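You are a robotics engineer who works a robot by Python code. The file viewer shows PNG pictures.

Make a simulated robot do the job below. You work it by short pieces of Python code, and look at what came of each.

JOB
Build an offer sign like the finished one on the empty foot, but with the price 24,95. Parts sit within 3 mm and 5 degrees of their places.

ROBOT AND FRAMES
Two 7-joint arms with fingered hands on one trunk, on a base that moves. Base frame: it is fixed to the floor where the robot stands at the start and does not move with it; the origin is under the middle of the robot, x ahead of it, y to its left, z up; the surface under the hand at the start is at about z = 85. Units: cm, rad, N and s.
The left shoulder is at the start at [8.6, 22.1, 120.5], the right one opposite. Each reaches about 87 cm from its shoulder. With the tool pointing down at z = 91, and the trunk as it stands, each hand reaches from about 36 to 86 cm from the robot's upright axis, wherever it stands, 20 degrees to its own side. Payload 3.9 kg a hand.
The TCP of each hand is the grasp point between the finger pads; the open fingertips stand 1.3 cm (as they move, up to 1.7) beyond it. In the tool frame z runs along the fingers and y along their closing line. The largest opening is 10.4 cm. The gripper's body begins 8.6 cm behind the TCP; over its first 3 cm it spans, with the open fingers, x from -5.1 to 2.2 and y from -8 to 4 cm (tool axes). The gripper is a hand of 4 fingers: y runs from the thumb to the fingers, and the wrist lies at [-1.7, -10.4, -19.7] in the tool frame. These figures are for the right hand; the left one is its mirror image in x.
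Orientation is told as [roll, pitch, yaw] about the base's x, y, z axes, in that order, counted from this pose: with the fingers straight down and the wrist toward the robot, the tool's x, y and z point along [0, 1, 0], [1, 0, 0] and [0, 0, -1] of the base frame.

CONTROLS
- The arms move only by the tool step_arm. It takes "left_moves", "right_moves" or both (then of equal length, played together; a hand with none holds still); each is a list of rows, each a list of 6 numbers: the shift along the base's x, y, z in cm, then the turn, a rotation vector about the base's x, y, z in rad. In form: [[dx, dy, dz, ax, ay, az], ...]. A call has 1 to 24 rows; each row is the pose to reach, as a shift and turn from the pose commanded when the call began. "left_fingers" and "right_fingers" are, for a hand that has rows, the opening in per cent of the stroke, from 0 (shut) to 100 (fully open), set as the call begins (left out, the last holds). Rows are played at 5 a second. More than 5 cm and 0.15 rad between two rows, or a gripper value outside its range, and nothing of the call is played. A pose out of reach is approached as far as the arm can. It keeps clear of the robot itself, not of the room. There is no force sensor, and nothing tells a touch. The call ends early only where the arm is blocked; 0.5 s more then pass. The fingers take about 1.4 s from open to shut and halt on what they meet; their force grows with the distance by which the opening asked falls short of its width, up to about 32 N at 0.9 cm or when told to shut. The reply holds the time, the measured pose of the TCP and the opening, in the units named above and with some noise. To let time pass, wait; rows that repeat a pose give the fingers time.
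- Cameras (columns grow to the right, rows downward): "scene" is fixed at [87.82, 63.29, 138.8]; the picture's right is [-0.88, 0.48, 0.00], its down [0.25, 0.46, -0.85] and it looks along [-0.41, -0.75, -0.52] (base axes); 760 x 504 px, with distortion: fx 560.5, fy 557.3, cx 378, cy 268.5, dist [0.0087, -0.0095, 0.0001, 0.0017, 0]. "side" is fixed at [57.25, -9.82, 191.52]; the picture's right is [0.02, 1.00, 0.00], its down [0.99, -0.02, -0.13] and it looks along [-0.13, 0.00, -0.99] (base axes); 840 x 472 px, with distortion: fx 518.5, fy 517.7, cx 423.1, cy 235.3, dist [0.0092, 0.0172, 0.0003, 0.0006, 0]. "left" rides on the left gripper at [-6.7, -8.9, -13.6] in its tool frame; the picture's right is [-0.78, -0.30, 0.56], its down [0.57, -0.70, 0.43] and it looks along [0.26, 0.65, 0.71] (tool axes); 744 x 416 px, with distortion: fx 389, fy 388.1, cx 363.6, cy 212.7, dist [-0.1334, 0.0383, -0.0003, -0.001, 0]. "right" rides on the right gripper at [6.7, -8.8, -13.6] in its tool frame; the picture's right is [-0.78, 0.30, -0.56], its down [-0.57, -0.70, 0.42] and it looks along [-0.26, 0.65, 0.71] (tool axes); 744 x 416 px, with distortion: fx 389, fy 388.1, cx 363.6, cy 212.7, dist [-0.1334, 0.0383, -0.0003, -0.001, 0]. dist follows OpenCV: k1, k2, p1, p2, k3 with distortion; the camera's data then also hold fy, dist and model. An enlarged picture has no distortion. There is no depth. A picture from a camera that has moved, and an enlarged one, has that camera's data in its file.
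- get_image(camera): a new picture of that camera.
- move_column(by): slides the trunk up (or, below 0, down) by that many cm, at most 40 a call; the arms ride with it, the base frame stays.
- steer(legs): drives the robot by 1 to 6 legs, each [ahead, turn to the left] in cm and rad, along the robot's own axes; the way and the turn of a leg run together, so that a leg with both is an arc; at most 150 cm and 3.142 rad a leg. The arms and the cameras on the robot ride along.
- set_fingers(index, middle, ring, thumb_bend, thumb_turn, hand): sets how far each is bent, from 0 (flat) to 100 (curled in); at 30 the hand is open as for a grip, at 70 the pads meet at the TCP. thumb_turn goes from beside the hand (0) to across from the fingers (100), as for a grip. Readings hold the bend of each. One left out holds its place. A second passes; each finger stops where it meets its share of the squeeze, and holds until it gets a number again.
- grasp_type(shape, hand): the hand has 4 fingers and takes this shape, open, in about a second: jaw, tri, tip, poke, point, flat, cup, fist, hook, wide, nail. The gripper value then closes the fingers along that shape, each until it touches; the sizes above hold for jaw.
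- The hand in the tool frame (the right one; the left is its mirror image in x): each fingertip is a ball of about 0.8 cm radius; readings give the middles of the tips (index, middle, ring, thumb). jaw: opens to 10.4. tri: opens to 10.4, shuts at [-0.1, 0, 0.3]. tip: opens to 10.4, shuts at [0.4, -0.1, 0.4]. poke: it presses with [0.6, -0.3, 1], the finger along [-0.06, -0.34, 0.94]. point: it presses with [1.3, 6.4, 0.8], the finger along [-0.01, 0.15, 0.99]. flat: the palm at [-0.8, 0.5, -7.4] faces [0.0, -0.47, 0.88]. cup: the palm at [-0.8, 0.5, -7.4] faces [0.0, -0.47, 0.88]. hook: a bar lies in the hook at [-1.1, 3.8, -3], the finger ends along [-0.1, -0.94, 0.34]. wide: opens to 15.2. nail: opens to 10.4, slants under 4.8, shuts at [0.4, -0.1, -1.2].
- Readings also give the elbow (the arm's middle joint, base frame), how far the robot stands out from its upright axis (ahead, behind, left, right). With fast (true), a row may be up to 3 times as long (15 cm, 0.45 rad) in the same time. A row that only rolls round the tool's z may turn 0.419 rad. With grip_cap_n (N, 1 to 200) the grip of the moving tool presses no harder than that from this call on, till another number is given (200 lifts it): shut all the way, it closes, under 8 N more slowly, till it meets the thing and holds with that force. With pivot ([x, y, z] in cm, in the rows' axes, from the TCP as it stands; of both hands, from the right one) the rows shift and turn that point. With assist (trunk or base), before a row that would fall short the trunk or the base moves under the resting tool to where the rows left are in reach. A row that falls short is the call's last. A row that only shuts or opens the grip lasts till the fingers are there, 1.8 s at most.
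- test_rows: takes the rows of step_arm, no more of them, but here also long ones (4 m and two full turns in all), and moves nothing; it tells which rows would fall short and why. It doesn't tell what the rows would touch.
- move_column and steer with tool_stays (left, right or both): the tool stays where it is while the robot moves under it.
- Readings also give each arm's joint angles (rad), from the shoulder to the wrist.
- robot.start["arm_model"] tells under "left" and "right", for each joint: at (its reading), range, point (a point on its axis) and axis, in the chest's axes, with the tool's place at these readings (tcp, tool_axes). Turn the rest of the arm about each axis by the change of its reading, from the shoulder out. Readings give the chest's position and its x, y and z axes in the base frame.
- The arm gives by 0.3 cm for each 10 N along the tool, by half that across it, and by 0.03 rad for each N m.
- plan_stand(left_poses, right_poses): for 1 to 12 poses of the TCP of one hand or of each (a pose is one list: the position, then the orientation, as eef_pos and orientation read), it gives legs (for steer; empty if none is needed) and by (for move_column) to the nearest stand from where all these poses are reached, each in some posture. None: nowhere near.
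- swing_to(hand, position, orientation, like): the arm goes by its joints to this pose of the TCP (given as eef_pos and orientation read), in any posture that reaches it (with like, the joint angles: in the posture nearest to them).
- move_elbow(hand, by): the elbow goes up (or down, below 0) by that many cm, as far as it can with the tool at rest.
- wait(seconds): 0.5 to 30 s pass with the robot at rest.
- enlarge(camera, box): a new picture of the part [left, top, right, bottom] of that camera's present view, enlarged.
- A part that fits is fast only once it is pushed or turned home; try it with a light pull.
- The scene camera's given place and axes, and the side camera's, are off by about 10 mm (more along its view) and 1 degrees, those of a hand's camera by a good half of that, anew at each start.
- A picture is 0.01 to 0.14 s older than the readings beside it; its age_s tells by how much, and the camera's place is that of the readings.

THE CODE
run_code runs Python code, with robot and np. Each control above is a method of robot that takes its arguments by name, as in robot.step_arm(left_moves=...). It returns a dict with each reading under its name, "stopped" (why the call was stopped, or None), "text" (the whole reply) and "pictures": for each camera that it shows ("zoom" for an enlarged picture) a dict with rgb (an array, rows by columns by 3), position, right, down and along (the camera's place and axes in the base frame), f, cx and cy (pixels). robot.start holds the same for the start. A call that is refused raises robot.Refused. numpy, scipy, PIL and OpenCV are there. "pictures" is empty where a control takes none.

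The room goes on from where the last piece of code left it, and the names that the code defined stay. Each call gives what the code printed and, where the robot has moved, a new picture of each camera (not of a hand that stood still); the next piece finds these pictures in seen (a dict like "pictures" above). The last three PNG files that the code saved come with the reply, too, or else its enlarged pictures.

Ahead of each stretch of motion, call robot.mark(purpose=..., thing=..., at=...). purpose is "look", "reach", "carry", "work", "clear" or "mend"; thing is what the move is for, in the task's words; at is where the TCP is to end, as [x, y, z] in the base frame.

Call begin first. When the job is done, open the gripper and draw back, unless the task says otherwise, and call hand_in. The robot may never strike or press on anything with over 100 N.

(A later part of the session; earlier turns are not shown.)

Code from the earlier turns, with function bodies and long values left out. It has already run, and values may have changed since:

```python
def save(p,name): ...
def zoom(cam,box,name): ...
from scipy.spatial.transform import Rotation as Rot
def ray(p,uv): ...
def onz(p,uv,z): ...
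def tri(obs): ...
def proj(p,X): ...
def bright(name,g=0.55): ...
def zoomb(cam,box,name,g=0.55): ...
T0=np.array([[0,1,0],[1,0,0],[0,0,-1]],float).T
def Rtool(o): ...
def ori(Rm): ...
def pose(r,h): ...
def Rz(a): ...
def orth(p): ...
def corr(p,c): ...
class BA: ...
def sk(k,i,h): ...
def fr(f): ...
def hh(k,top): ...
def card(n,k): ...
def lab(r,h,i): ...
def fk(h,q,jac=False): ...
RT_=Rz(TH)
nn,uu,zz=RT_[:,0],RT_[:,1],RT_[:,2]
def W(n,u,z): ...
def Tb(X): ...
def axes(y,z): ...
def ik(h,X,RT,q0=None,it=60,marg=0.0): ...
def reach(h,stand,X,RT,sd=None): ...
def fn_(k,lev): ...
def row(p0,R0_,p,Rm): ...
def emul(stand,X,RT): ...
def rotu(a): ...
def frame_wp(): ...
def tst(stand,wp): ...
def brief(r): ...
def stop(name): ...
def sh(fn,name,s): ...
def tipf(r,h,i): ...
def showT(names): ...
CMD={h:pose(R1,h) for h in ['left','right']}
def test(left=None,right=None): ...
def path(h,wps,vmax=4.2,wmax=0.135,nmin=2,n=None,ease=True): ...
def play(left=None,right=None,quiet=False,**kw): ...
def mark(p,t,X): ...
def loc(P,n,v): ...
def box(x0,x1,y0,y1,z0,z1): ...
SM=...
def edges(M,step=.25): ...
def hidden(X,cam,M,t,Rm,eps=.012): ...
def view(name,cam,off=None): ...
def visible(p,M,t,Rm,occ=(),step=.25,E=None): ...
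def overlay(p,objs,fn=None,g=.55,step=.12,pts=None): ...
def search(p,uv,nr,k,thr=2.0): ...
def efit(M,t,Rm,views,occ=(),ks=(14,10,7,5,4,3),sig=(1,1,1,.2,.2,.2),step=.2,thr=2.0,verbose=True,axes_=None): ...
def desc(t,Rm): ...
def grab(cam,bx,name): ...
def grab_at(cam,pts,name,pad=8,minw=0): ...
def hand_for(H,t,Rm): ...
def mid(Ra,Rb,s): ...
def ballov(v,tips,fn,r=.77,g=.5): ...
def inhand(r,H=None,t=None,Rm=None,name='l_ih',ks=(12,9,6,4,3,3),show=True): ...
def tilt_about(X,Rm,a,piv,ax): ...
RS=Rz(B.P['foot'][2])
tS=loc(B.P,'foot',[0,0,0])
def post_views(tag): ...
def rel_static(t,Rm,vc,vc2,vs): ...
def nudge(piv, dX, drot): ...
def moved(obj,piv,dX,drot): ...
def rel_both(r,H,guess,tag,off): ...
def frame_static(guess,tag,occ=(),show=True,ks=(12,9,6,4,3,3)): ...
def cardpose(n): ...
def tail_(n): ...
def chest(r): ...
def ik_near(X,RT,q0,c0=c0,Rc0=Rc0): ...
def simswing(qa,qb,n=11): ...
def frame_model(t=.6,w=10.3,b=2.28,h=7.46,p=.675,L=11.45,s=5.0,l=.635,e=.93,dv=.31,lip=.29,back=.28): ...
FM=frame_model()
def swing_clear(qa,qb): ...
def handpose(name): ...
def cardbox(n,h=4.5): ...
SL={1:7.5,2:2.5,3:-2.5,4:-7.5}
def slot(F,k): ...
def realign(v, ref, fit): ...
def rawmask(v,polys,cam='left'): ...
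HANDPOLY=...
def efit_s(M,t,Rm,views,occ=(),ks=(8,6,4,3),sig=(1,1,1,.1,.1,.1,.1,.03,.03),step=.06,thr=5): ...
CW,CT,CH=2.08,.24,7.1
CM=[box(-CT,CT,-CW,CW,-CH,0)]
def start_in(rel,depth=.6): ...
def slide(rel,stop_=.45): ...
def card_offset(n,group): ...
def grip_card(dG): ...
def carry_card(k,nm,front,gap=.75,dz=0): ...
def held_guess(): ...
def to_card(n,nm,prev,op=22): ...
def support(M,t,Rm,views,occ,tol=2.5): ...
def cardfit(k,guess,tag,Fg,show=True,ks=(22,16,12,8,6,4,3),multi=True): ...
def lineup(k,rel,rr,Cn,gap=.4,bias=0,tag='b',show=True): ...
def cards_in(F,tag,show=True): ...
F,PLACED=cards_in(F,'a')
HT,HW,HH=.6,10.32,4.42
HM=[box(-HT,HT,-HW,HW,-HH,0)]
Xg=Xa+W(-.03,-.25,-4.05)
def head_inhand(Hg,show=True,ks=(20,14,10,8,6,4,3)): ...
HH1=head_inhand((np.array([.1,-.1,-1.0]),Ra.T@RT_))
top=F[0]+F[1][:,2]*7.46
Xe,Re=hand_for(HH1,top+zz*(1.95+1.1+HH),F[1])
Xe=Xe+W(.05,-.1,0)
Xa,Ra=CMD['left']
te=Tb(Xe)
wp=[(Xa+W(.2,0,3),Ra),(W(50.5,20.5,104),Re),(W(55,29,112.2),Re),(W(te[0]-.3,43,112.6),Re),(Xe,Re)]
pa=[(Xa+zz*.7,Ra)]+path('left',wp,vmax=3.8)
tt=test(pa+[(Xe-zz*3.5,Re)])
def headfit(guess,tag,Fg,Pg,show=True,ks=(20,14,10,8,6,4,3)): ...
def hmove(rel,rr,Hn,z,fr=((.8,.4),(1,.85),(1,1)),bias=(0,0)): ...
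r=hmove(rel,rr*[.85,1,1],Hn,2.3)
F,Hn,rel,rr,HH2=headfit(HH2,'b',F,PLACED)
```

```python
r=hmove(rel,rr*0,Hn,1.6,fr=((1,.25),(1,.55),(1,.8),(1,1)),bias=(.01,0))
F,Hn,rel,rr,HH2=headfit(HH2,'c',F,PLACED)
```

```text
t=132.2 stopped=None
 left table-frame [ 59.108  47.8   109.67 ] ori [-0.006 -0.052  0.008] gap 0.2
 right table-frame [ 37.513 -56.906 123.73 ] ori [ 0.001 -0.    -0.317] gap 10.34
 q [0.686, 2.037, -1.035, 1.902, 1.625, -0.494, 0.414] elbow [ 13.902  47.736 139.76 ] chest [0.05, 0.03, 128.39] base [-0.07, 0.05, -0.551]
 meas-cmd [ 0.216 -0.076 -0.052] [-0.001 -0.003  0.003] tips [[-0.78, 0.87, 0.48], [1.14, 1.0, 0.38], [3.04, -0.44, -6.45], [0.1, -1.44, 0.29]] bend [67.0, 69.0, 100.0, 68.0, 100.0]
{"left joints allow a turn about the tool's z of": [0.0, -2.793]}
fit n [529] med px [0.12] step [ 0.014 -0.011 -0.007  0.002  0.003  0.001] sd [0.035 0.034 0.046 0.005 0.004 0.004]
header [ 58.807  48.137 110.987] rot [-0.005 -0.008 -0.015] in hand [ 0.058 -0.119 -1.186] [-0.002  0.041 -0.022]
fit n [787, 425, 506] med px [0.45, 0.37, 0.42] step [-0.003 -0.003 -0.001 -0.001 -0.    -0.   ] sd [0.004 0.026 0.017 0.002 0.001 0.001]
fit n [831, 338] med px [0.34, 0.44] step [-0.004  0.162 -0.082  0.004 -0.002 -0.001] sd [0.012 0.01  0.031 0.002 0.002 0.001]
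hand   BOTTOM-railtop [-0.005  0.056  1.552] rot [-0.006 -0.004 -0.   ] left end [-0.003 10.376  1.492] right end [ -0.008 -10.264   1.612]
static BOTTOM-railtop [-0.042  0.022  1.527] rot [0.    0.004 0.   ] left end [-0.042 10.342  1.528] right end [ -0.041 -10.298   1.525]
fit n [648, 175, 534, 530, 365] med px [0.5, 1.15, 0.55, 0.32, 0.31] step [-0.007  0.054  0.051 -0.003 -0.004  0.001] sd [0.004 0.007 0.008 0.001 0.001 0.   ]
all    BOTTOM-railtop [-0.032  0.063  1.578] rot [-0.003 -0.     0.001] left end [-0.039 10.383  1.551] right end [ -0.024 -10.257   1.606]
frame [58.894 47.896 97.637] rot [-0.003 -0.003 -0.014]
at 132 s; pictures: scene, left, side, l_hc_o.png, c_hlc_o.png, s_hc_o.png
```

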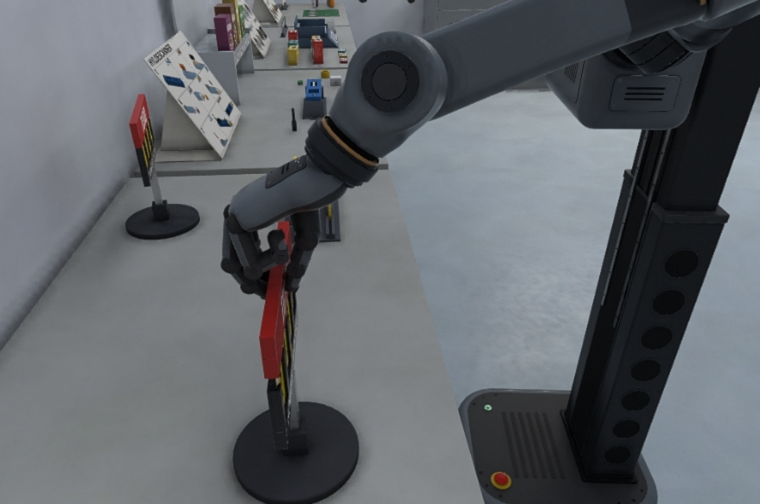

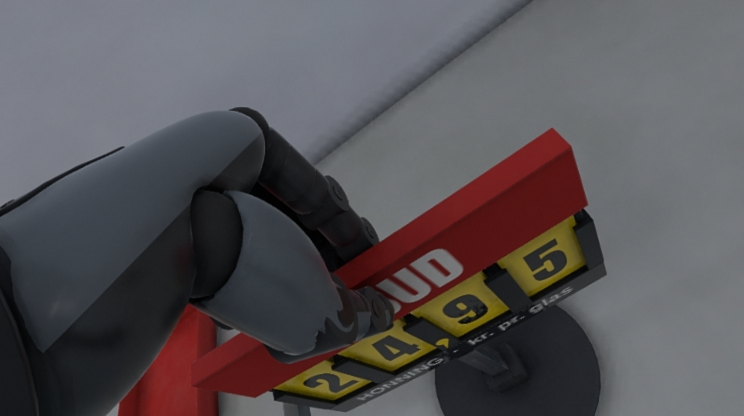

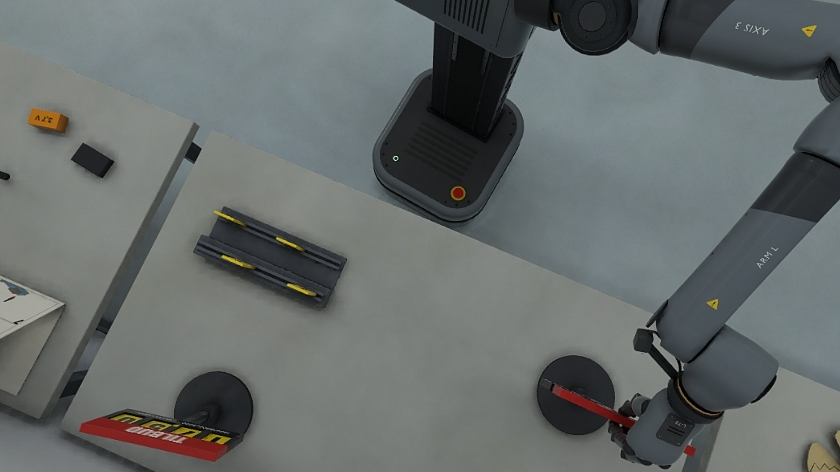

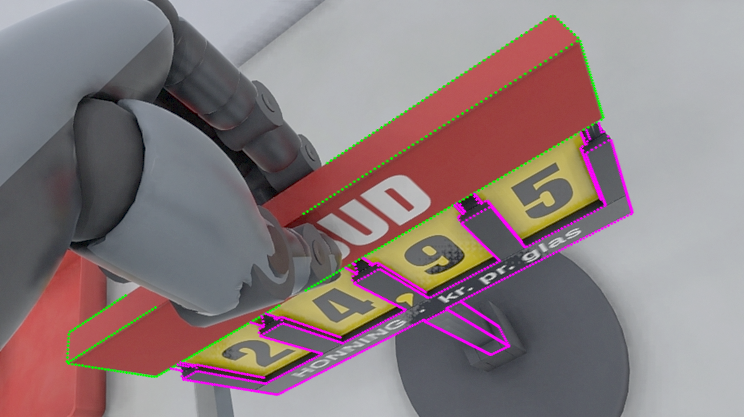

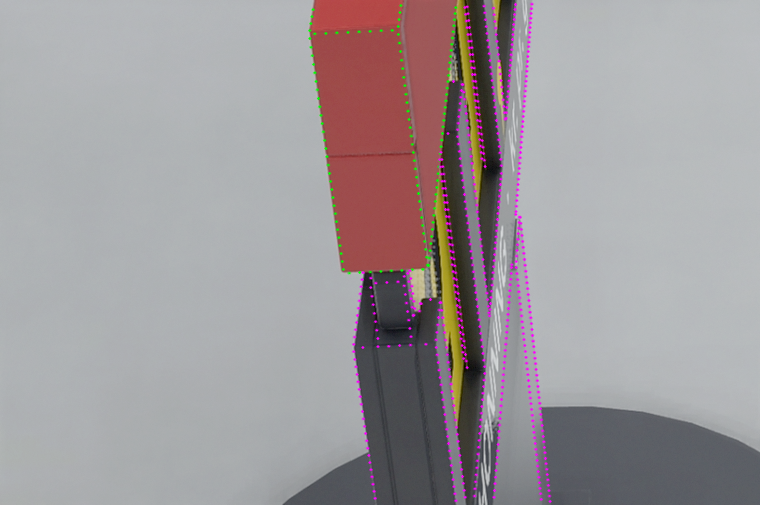

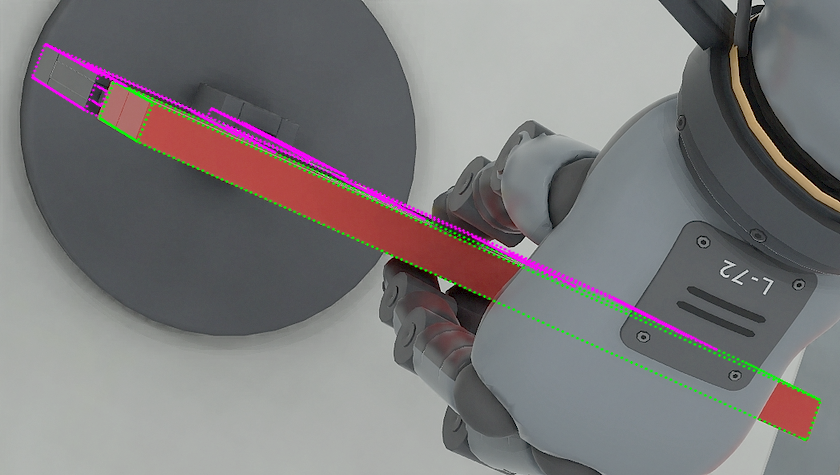

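```python
r=hmove(np.array([-.03,.04,1.56]),rr*0,Hn,.7,fr=((1,.25),(1,.55),(1,.8),(1,1)))
F,Hn,rel,rr,HH2=headfit(HH2,'d',F,PLACED)
```

```text
t=133.6 stopped=None
 left table-frame [ 59.003  47.84  109.05 ] ori [-0.004 -0.052  0.007] gap 0.2
 right table-frame [ 37.513 -56.906 123.74 ] ori [ 0.001 -0.    -0.317] gap 10.34
 q [0.674, 2.028, -1.044, 1.906, 1.597, -0.475, 0.435] elbow [ 14.081  47.51  139.65 ] chest [0.05, 0.03, 128.39] base [-0.07, 0.05, -0.551]
 meas-cmd [0.079 0.007 0.188] [ 0.001 -0.003  0.002] tips [[-0.78, 0.87, 0.48], [1.14, 1.0, 0.38], [3.04, -0.44, -6.45], [0.1, -1.44, 0.29]] bend [67.0, 69.0, 100.0, 68.0, 100.0]
{"left joints allow a turn about the tool's z of": [0.0, -2.793]}
fit n [537] med px [0.23] step [-0.001  0.003 -0.007 -0.001  0.    -0.   ] sd [0.04  0.036 0.049 0.006 0.005 0.004]
header [ 58.772  48.112 110.146] rot [-0.006 -0.009 -0.016] in hand [ 0.061 -0.12  -1.18 ] [-0.003  0.041 -0.022]
fit n [714, 369, 418] med px [0.45, 0.43, 0.48] step [ 0.001  0.    -0.003  0.     0.     0.   ] sd [0.004 0.027 0.018 0.002 0.001 0.001]
fit n [649, 258] med px [0.44, 0.64] step [-0.031  0.176  0.758  0.001  0.002 -0.001] sd [0.017 0.012 0.046 0.002 0.003 0.001]
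hand   BOTTOM-railtop [-0.049 -0.005 -0.126] rot [-0.003 -0.008 -0.001] left end [-0.037 10.315 -0.159] right end [ -0.061 -10.325  -0.094]
static BOTTOM-railtop [-0.104  0.163  0.434] rot [ 0.022  0.017 -0.   ] left end [-0.101 10.48   0.662] right end [ -0.108 -10.155   0.205]
fit n [639, 140, 499, 302, 227] med px [0.99, 1.23, 0.7, 1.18, 1.28] step [ 0.013 -0.157 -0.271  0.026 -0.    -0.   ] sd [0.005 0.01  0.016 0.002 0.002 0.   ]
all    BOTTOM-railtop [-0.091  0.12   0.166] rot [ 0.048  0.017 -0.   ] left end [-0.085 10.428  0.66 ] right end [ -0.098 -10.188  -0.328]
frame [58.895 47.896 97.635] rot [-0.003 -0.003 -0.014]
at 134 s; pictures: scene, left, side, l_hd_o.png, c_hld_o.png, s_hd_o.png
```

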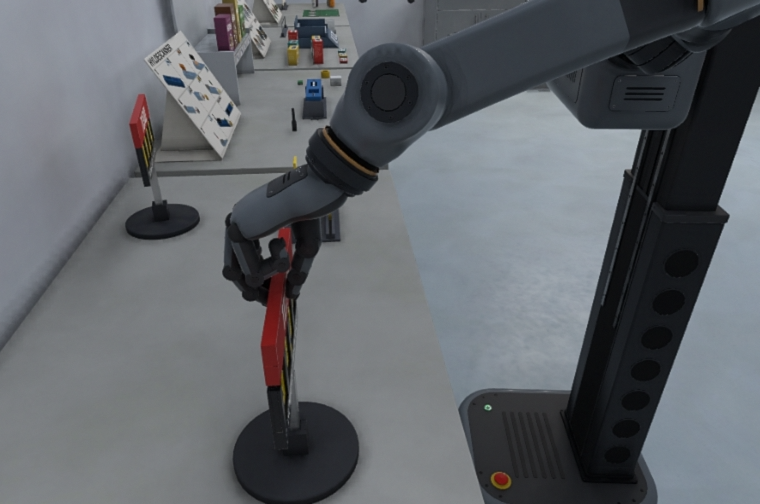

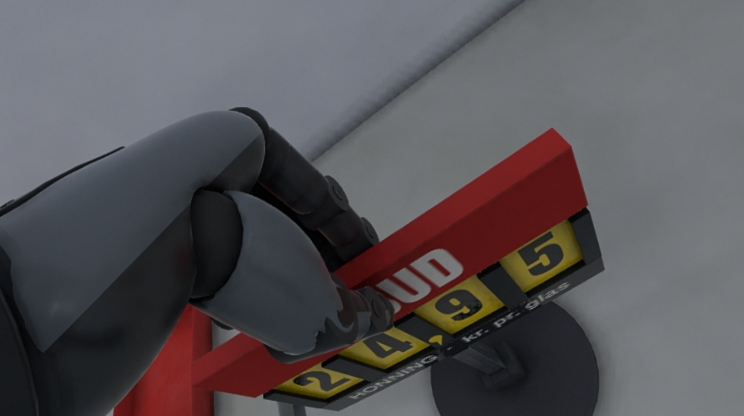

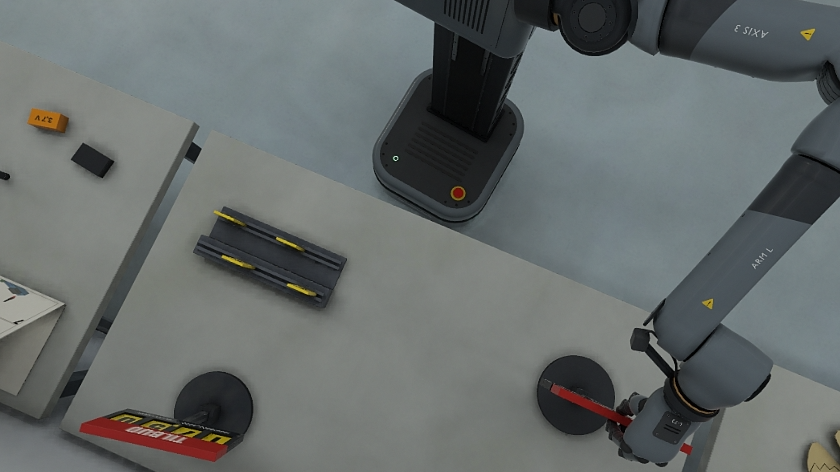

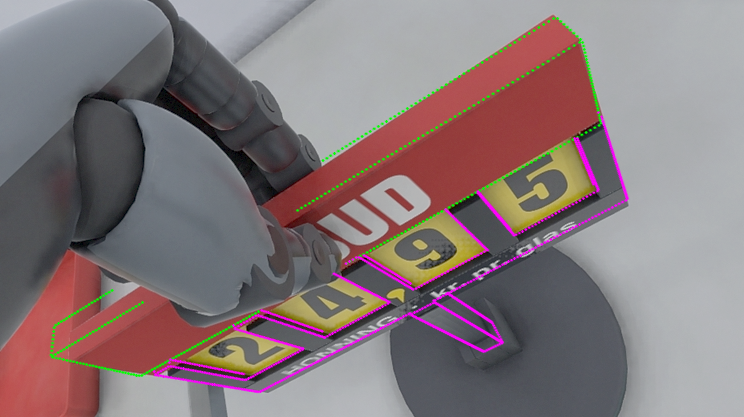

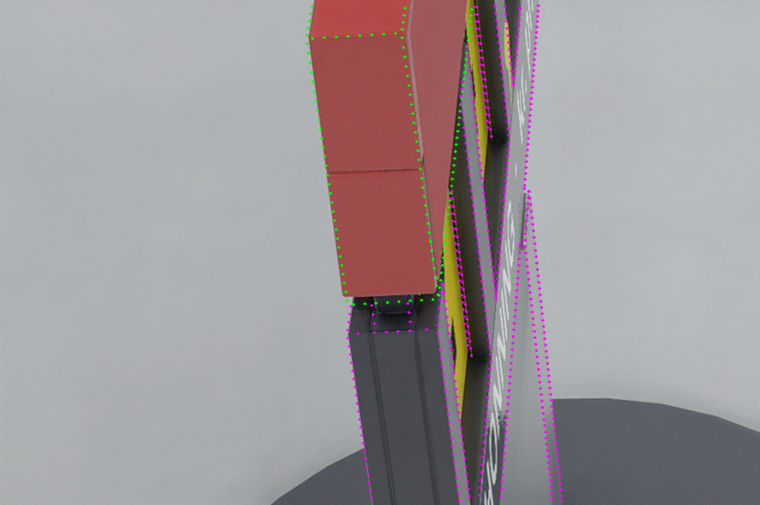

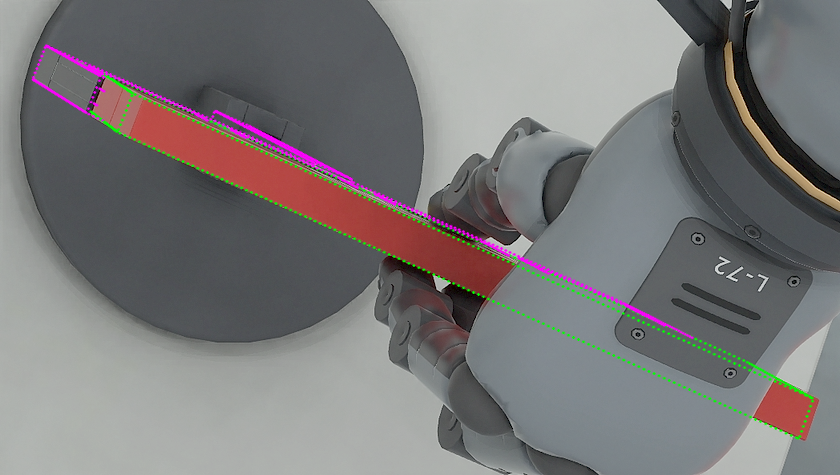

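```python
Xa,Ra=CMD['left']
r=play([(Xa+W(.04,0,-d),Ra) for d in (.3,.6,.85,1.05)]);R38=r
HH3=head_inhand(HH2,show=False)
zoomb('scene',[245,335,315,440],'c_seat',.7);zoomb('left',[440,110,640,330],'l_seat',.6);zoomb('side',[530,370,610,425],'s_seat',.6)
```

```text
t=134.6 stopped=None
 left table-frame [ 58.869  47.868 108.31 ] ori [-0.001 -0.052  0.005] gap 0.2
 right table-frame [ 37.365 -56.797 123.66 ] ori [ 0.003 -0.    -0.317] gap 10.34
 q [0.661, 2.019, -1.051, 1.904, 1.567, -0.457, 0.456] elbow [ 14.363  47.955 139.6  ] chest [-0.2, -0.04, 128.45] base [-0.07, 0.05, -0.551]
 meas-cmd [-0.095  0.035  0.498] [ 0.004 -0.003 -0.   ] tips [[-0.78, 0.87, 0.48], [1.14, 1.0, 0.38], [3.04, -0.44, -6.45], [0.04, -1.38, 0.28]] bend [67.0, 69.0, 100.0, 68.0, 100.0]
{"left joints allow a turn about the tool's z of": [0.0, -2.793]}
fit n [558] med px [0.22] step [ 0.019 -0.048  0.025  0.008  0.012  0.015] sd [0.038 0.035 0.048 0.005 0.004 0.004]
header [ 58.78   47.784 109.552] rot [ 0.003 -0.001 -0.   ] in hand [ 0.013 -0.1   -1.204] [ 0.005  0.053 -0.007]
at 135 s; pictures: scene, left, side, c_seat_b.png, l_seat_b.png, s_seat_b.png
```

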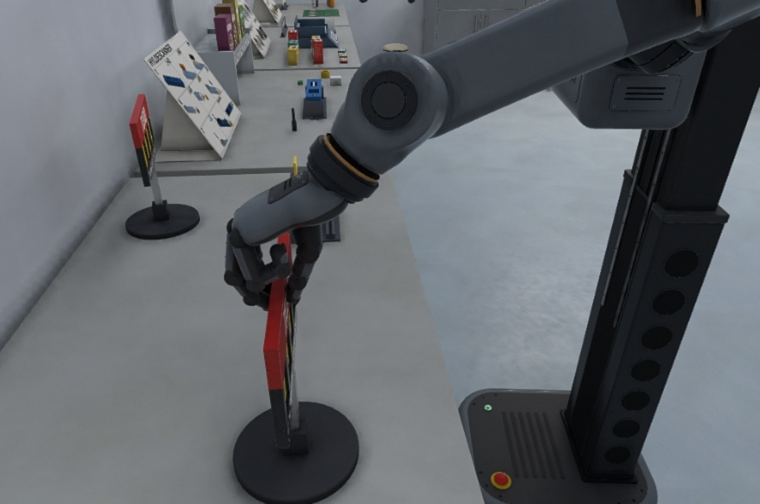

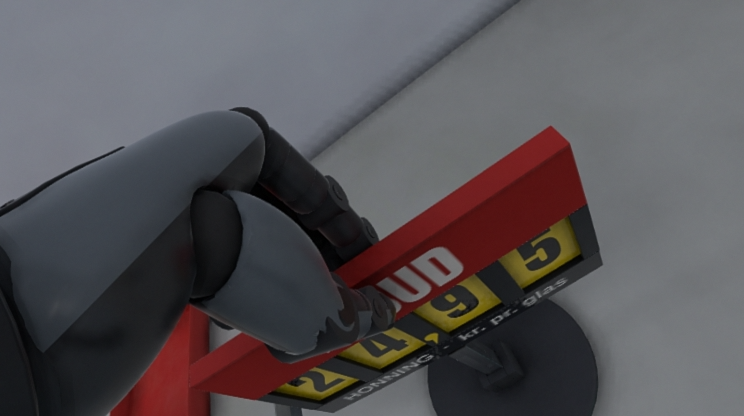

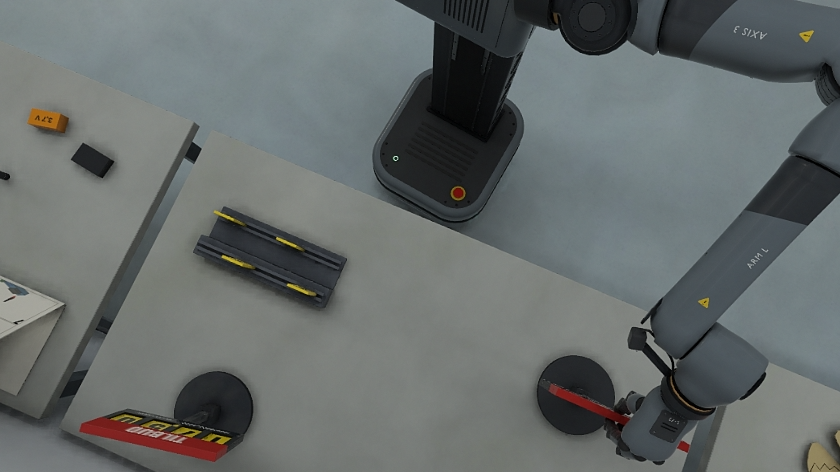

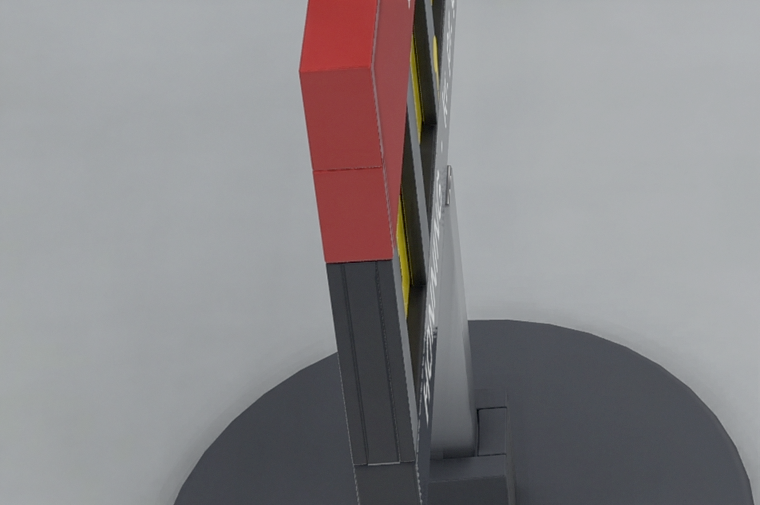

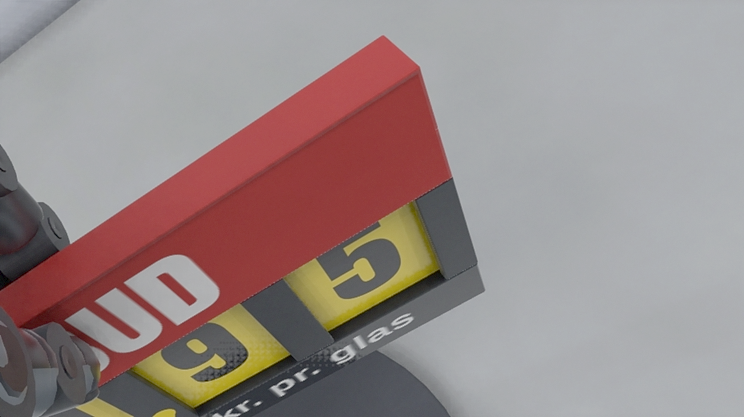

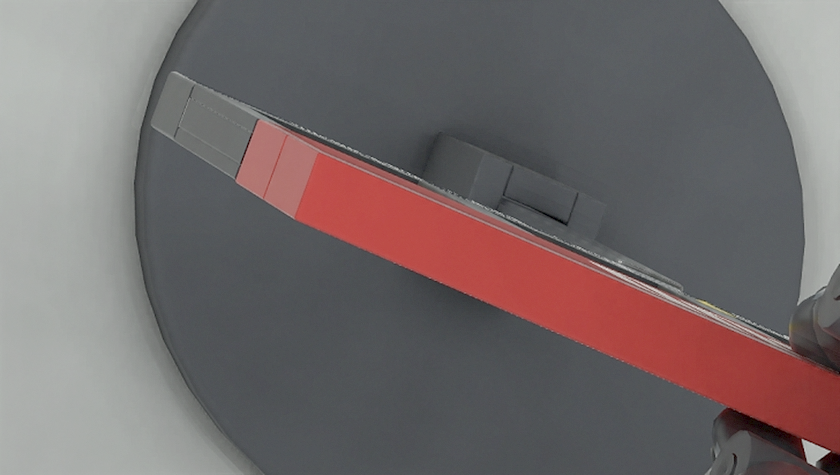

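```python
Xa,Ra=CMD['left'];Xo=W(44,44,118);mark('clear','offer sign',Xo)
pa=[(Xa+zz*.35,Ra),(Xa+zz*.35,Ra),(Xa+zz*.6,Ra),(Xa+zz*1.8,Ra)]+path('left',[(Xa+zz*5,Ra),(W(54,47,116.5),Ra),(Xo,Ra)],vmax=3.6)[0:]
tt=test(pa);print(len(pa),tt,np.array([Tb(p[0]) for p in pa]))
if 'every' in tt:
    r=play(pa,left_fingers=100);R39=r
    ALL=FM+[(lo+np.array([0,0,7.46+HH]),hi+np.array([0,0,7.46+HH])) for lo,hi in HM]
    pts=np.array([F[0]+F[1]@np.array(p) for p in [(0,10.3,0),(0,-10.3,0),(0,10.3,12),(0,-10.3,12)]]+[tS+uu*7,tS-uu*7])
    vc=grab_at('scene',pts,'c_end',8);vs=grab_at('side',pts,'s_end',8);vs['position']=vs['position']-uu*.12
    Fe=efit(ALL,F[0],Rz(.01)@F[1],[vc,vs],occ=[(SM,tS,RS)],ks=(12,8,6,4,3,3),sig=(.3,.2,.1,.02,.02,.03));print('frame',desc(*Fe))
    Se=efit(SM,tS,RS,[vc,vs],occ=[(ALL,)+Fe],ks=(8,6,4,3,3),sig=(.5,.5,.03,.002,.002,.05),step=.08);print('foot',desc(*Se),'frame-foot',Tb(Fe[0]-Se[0]))
    for v in (vc,vs): overlay(v,[(ALL,)+Fe,(SM,)+Se],step=.25,g=.7)
```

```text
12 left hand would fall short: row 11, 12 (row 11: joint 2 at its end (1 is at the shoulder); short by 0.5 cm and 0.0 rad; another posture of the arm reaches the last pose; with assist the robot looks for a place from which the rows are in reach) [[ 58.964  47.833 108.162]
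 [ 58.964  47.833 108.162]
 [ 58.964  47.833 108.412]
 [ 58.964  47.833 109.612]
 [ 58.964  47.833 109.669]
 [ 58.941  47.83  113.044]
 [ 56.638  47.471 115.366]
 [ 53.566  46.908 116.62 ]
 [ 50.375  46.101 117.368]
 [ 47.183  45.111 117.839]
 [ 44.953  44.343 117.985]
 [ 44.     44.    118.   ]]
at 135 s; pictures: scene, side
```

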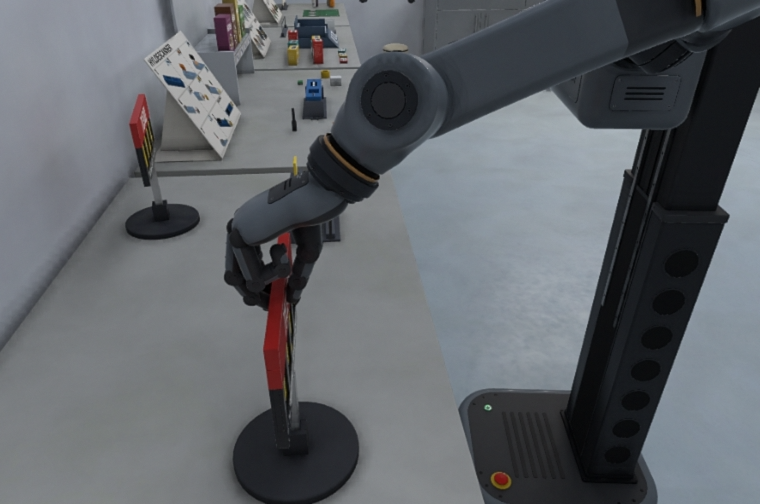

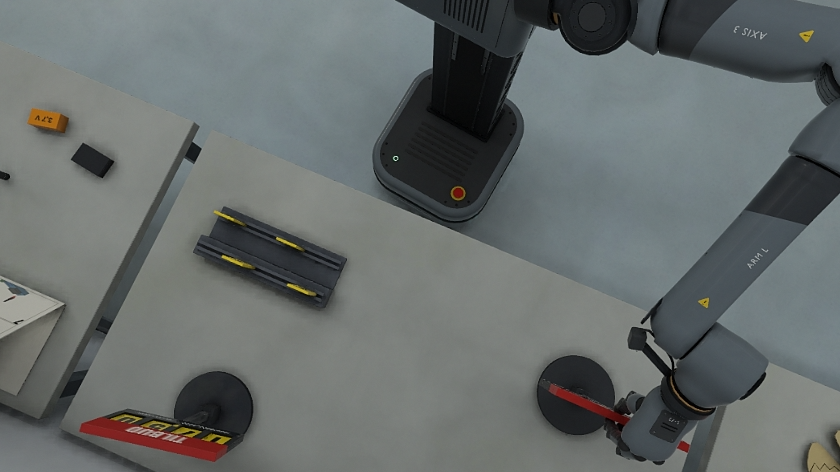

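```python
Xo=W(46,56,121);mark('clear','offer sign',Xo)
pa=[(Xa+zz*.35,Ra),(Xa+zz*.35,Ra),(Xa+zz*.7,Ra)]+path('left',[(Xa+zz*5,Ra),(W(54.5,50,117),Ra),(Xo,Ra)],vmax=3.6)
tt=test(pa);print(len(pa),tt)
if 'every' in tt:
    r=play(pa,left_fingers=100);R39=r
    ALL=FM+[(lo+np.array([0,0,7.46+HH]),hi+np.array([0,0,7.46+HH])) for lo,hi in HM]
    pts=np.array([F[0]+F[1]@np.array(p) for p in [(0,10.3,0),(0,-10.3,0),(0,10.3,12),(0,-10.3,12)]]+[tS+uu*7,tS-uu*7])
    vc=grab_at('scene',pts,'c_end',8);vs=grab_at('side',pts,'s_end',8);vs['position']=vs['position']-uu*.12
    Fe=efit(ALL,F[0],Rz(.01)@F[1],[vc,vs],occ=[(SM,tS,RS)],ks=(12,8,6,4,3,3),sig=(.3,.2,.1,.02,.02,.03));print('frame',desc(*Fe))
    Se=efit(SM,tS,RS,[vc,vs],occ=[(ALL,)+Fe],ks=(8,6,4,3,3),sig=(.5,.5,.03,.002,.002,.05),step=.08);print('foot',desc(*Se),'frame-foot',Tb(Fe[0]-Se[0]))
    for v in (vc,vs): overlay(v,[(ALL,)+Fe,(SM,)+Se],step=.25,g=.7)
    v=grab_at('left',pts,'l_end',12);bright('l_end',.7)
```

```text
11 every row is in reach
t=137.2 stopped=None
 left table-frame [ 45.847  56.154 121.19 ] ori [-0.003 -0.052  0.005] gap 9.61
 right table-frame [ 37.475 -56.747 123.72 ] ori [ 0.001 -0.    -0.317] gap 10.34
 q [1.049, 2.48, -1.26, 1.934, 2.244, -0.738, -0.222] elbow [  2.366  43.857 144.62 ] chest [-0.05, -0.14, 128.56] base [-0.07, 0.05, -0.551]
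 meas-cmd [-0.153  0.154  0.19 ] [ 0.002 -0.003 -0.   ] tips [[-1.12, 5.64, 0.38], [1.09, 5.91, 0.43], [3.04, -0.71, -5.42], [-0.02, -5.97, 0.1]] bend [32.0, 30.0, 95.0, 35.0, 98.0]
{"left joints allow a turn about the tool's z of": [1.92, -2.269]}
fit n [991, 927] med px [0.43, 0.85] step [ 0.009  0.025  0.062  0.004 -0.002  0.006] sd [0.006 0.051 0.041 0.004 0.001 0.001]
frame [58.904 47.921 97.697] rot [ 0.001 -0.005  0.002]
fit n [146, 166] med px [0.58, 0.71] step [ 0.011 -0.08  -0.02   0.    -0.001 -0.018] sd [0.015 0.043 0.027 0.002 0.002 0.012]
foot [58.901 47.968 84.932] rot [ 0.    -0.001 -0.008] frame-foot [ 0.003 -0.047 12.765]
at 139 s; pictures: scene, left, side, c_end_o.png, s_end_o.png, l_end_b.png
```

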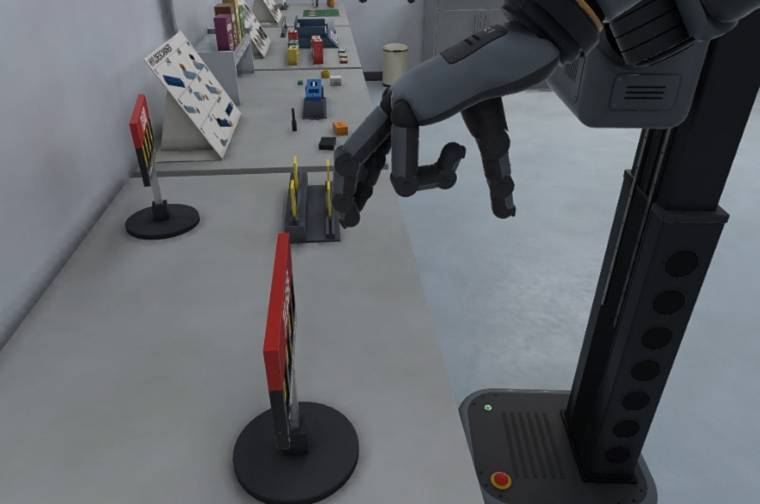

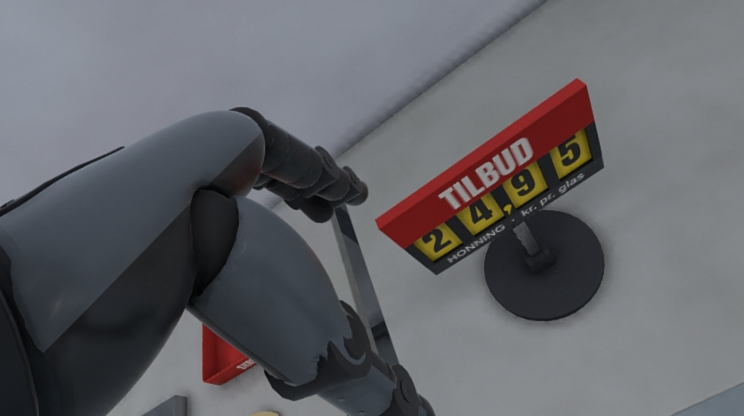

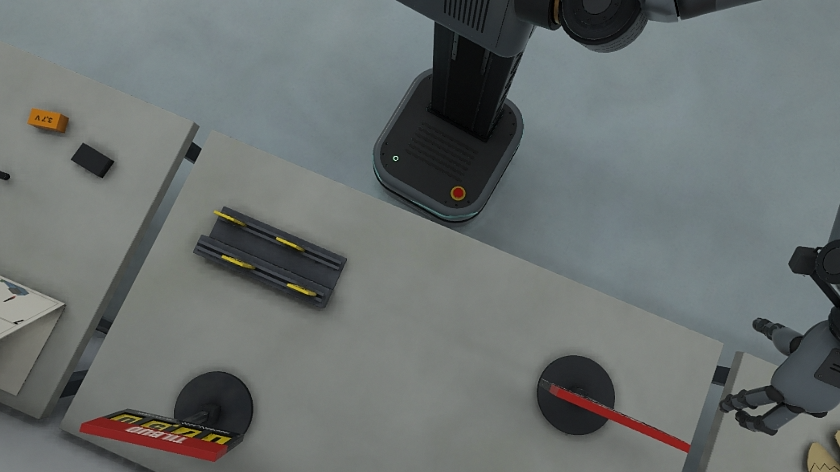

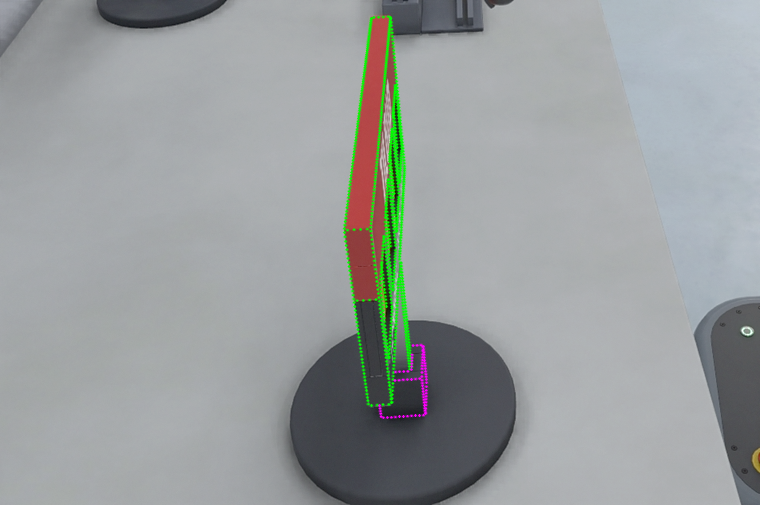

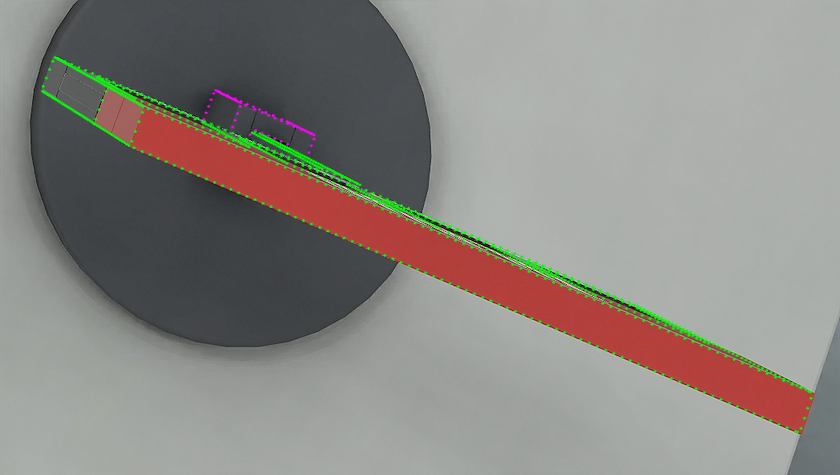

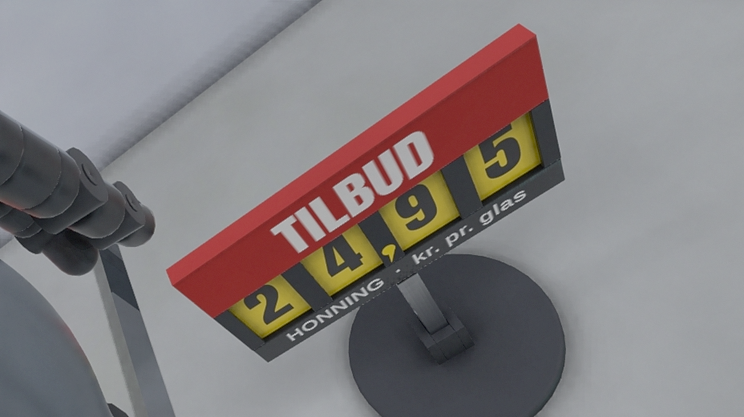

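Request:
hand_in()

```text
Handed in.
```

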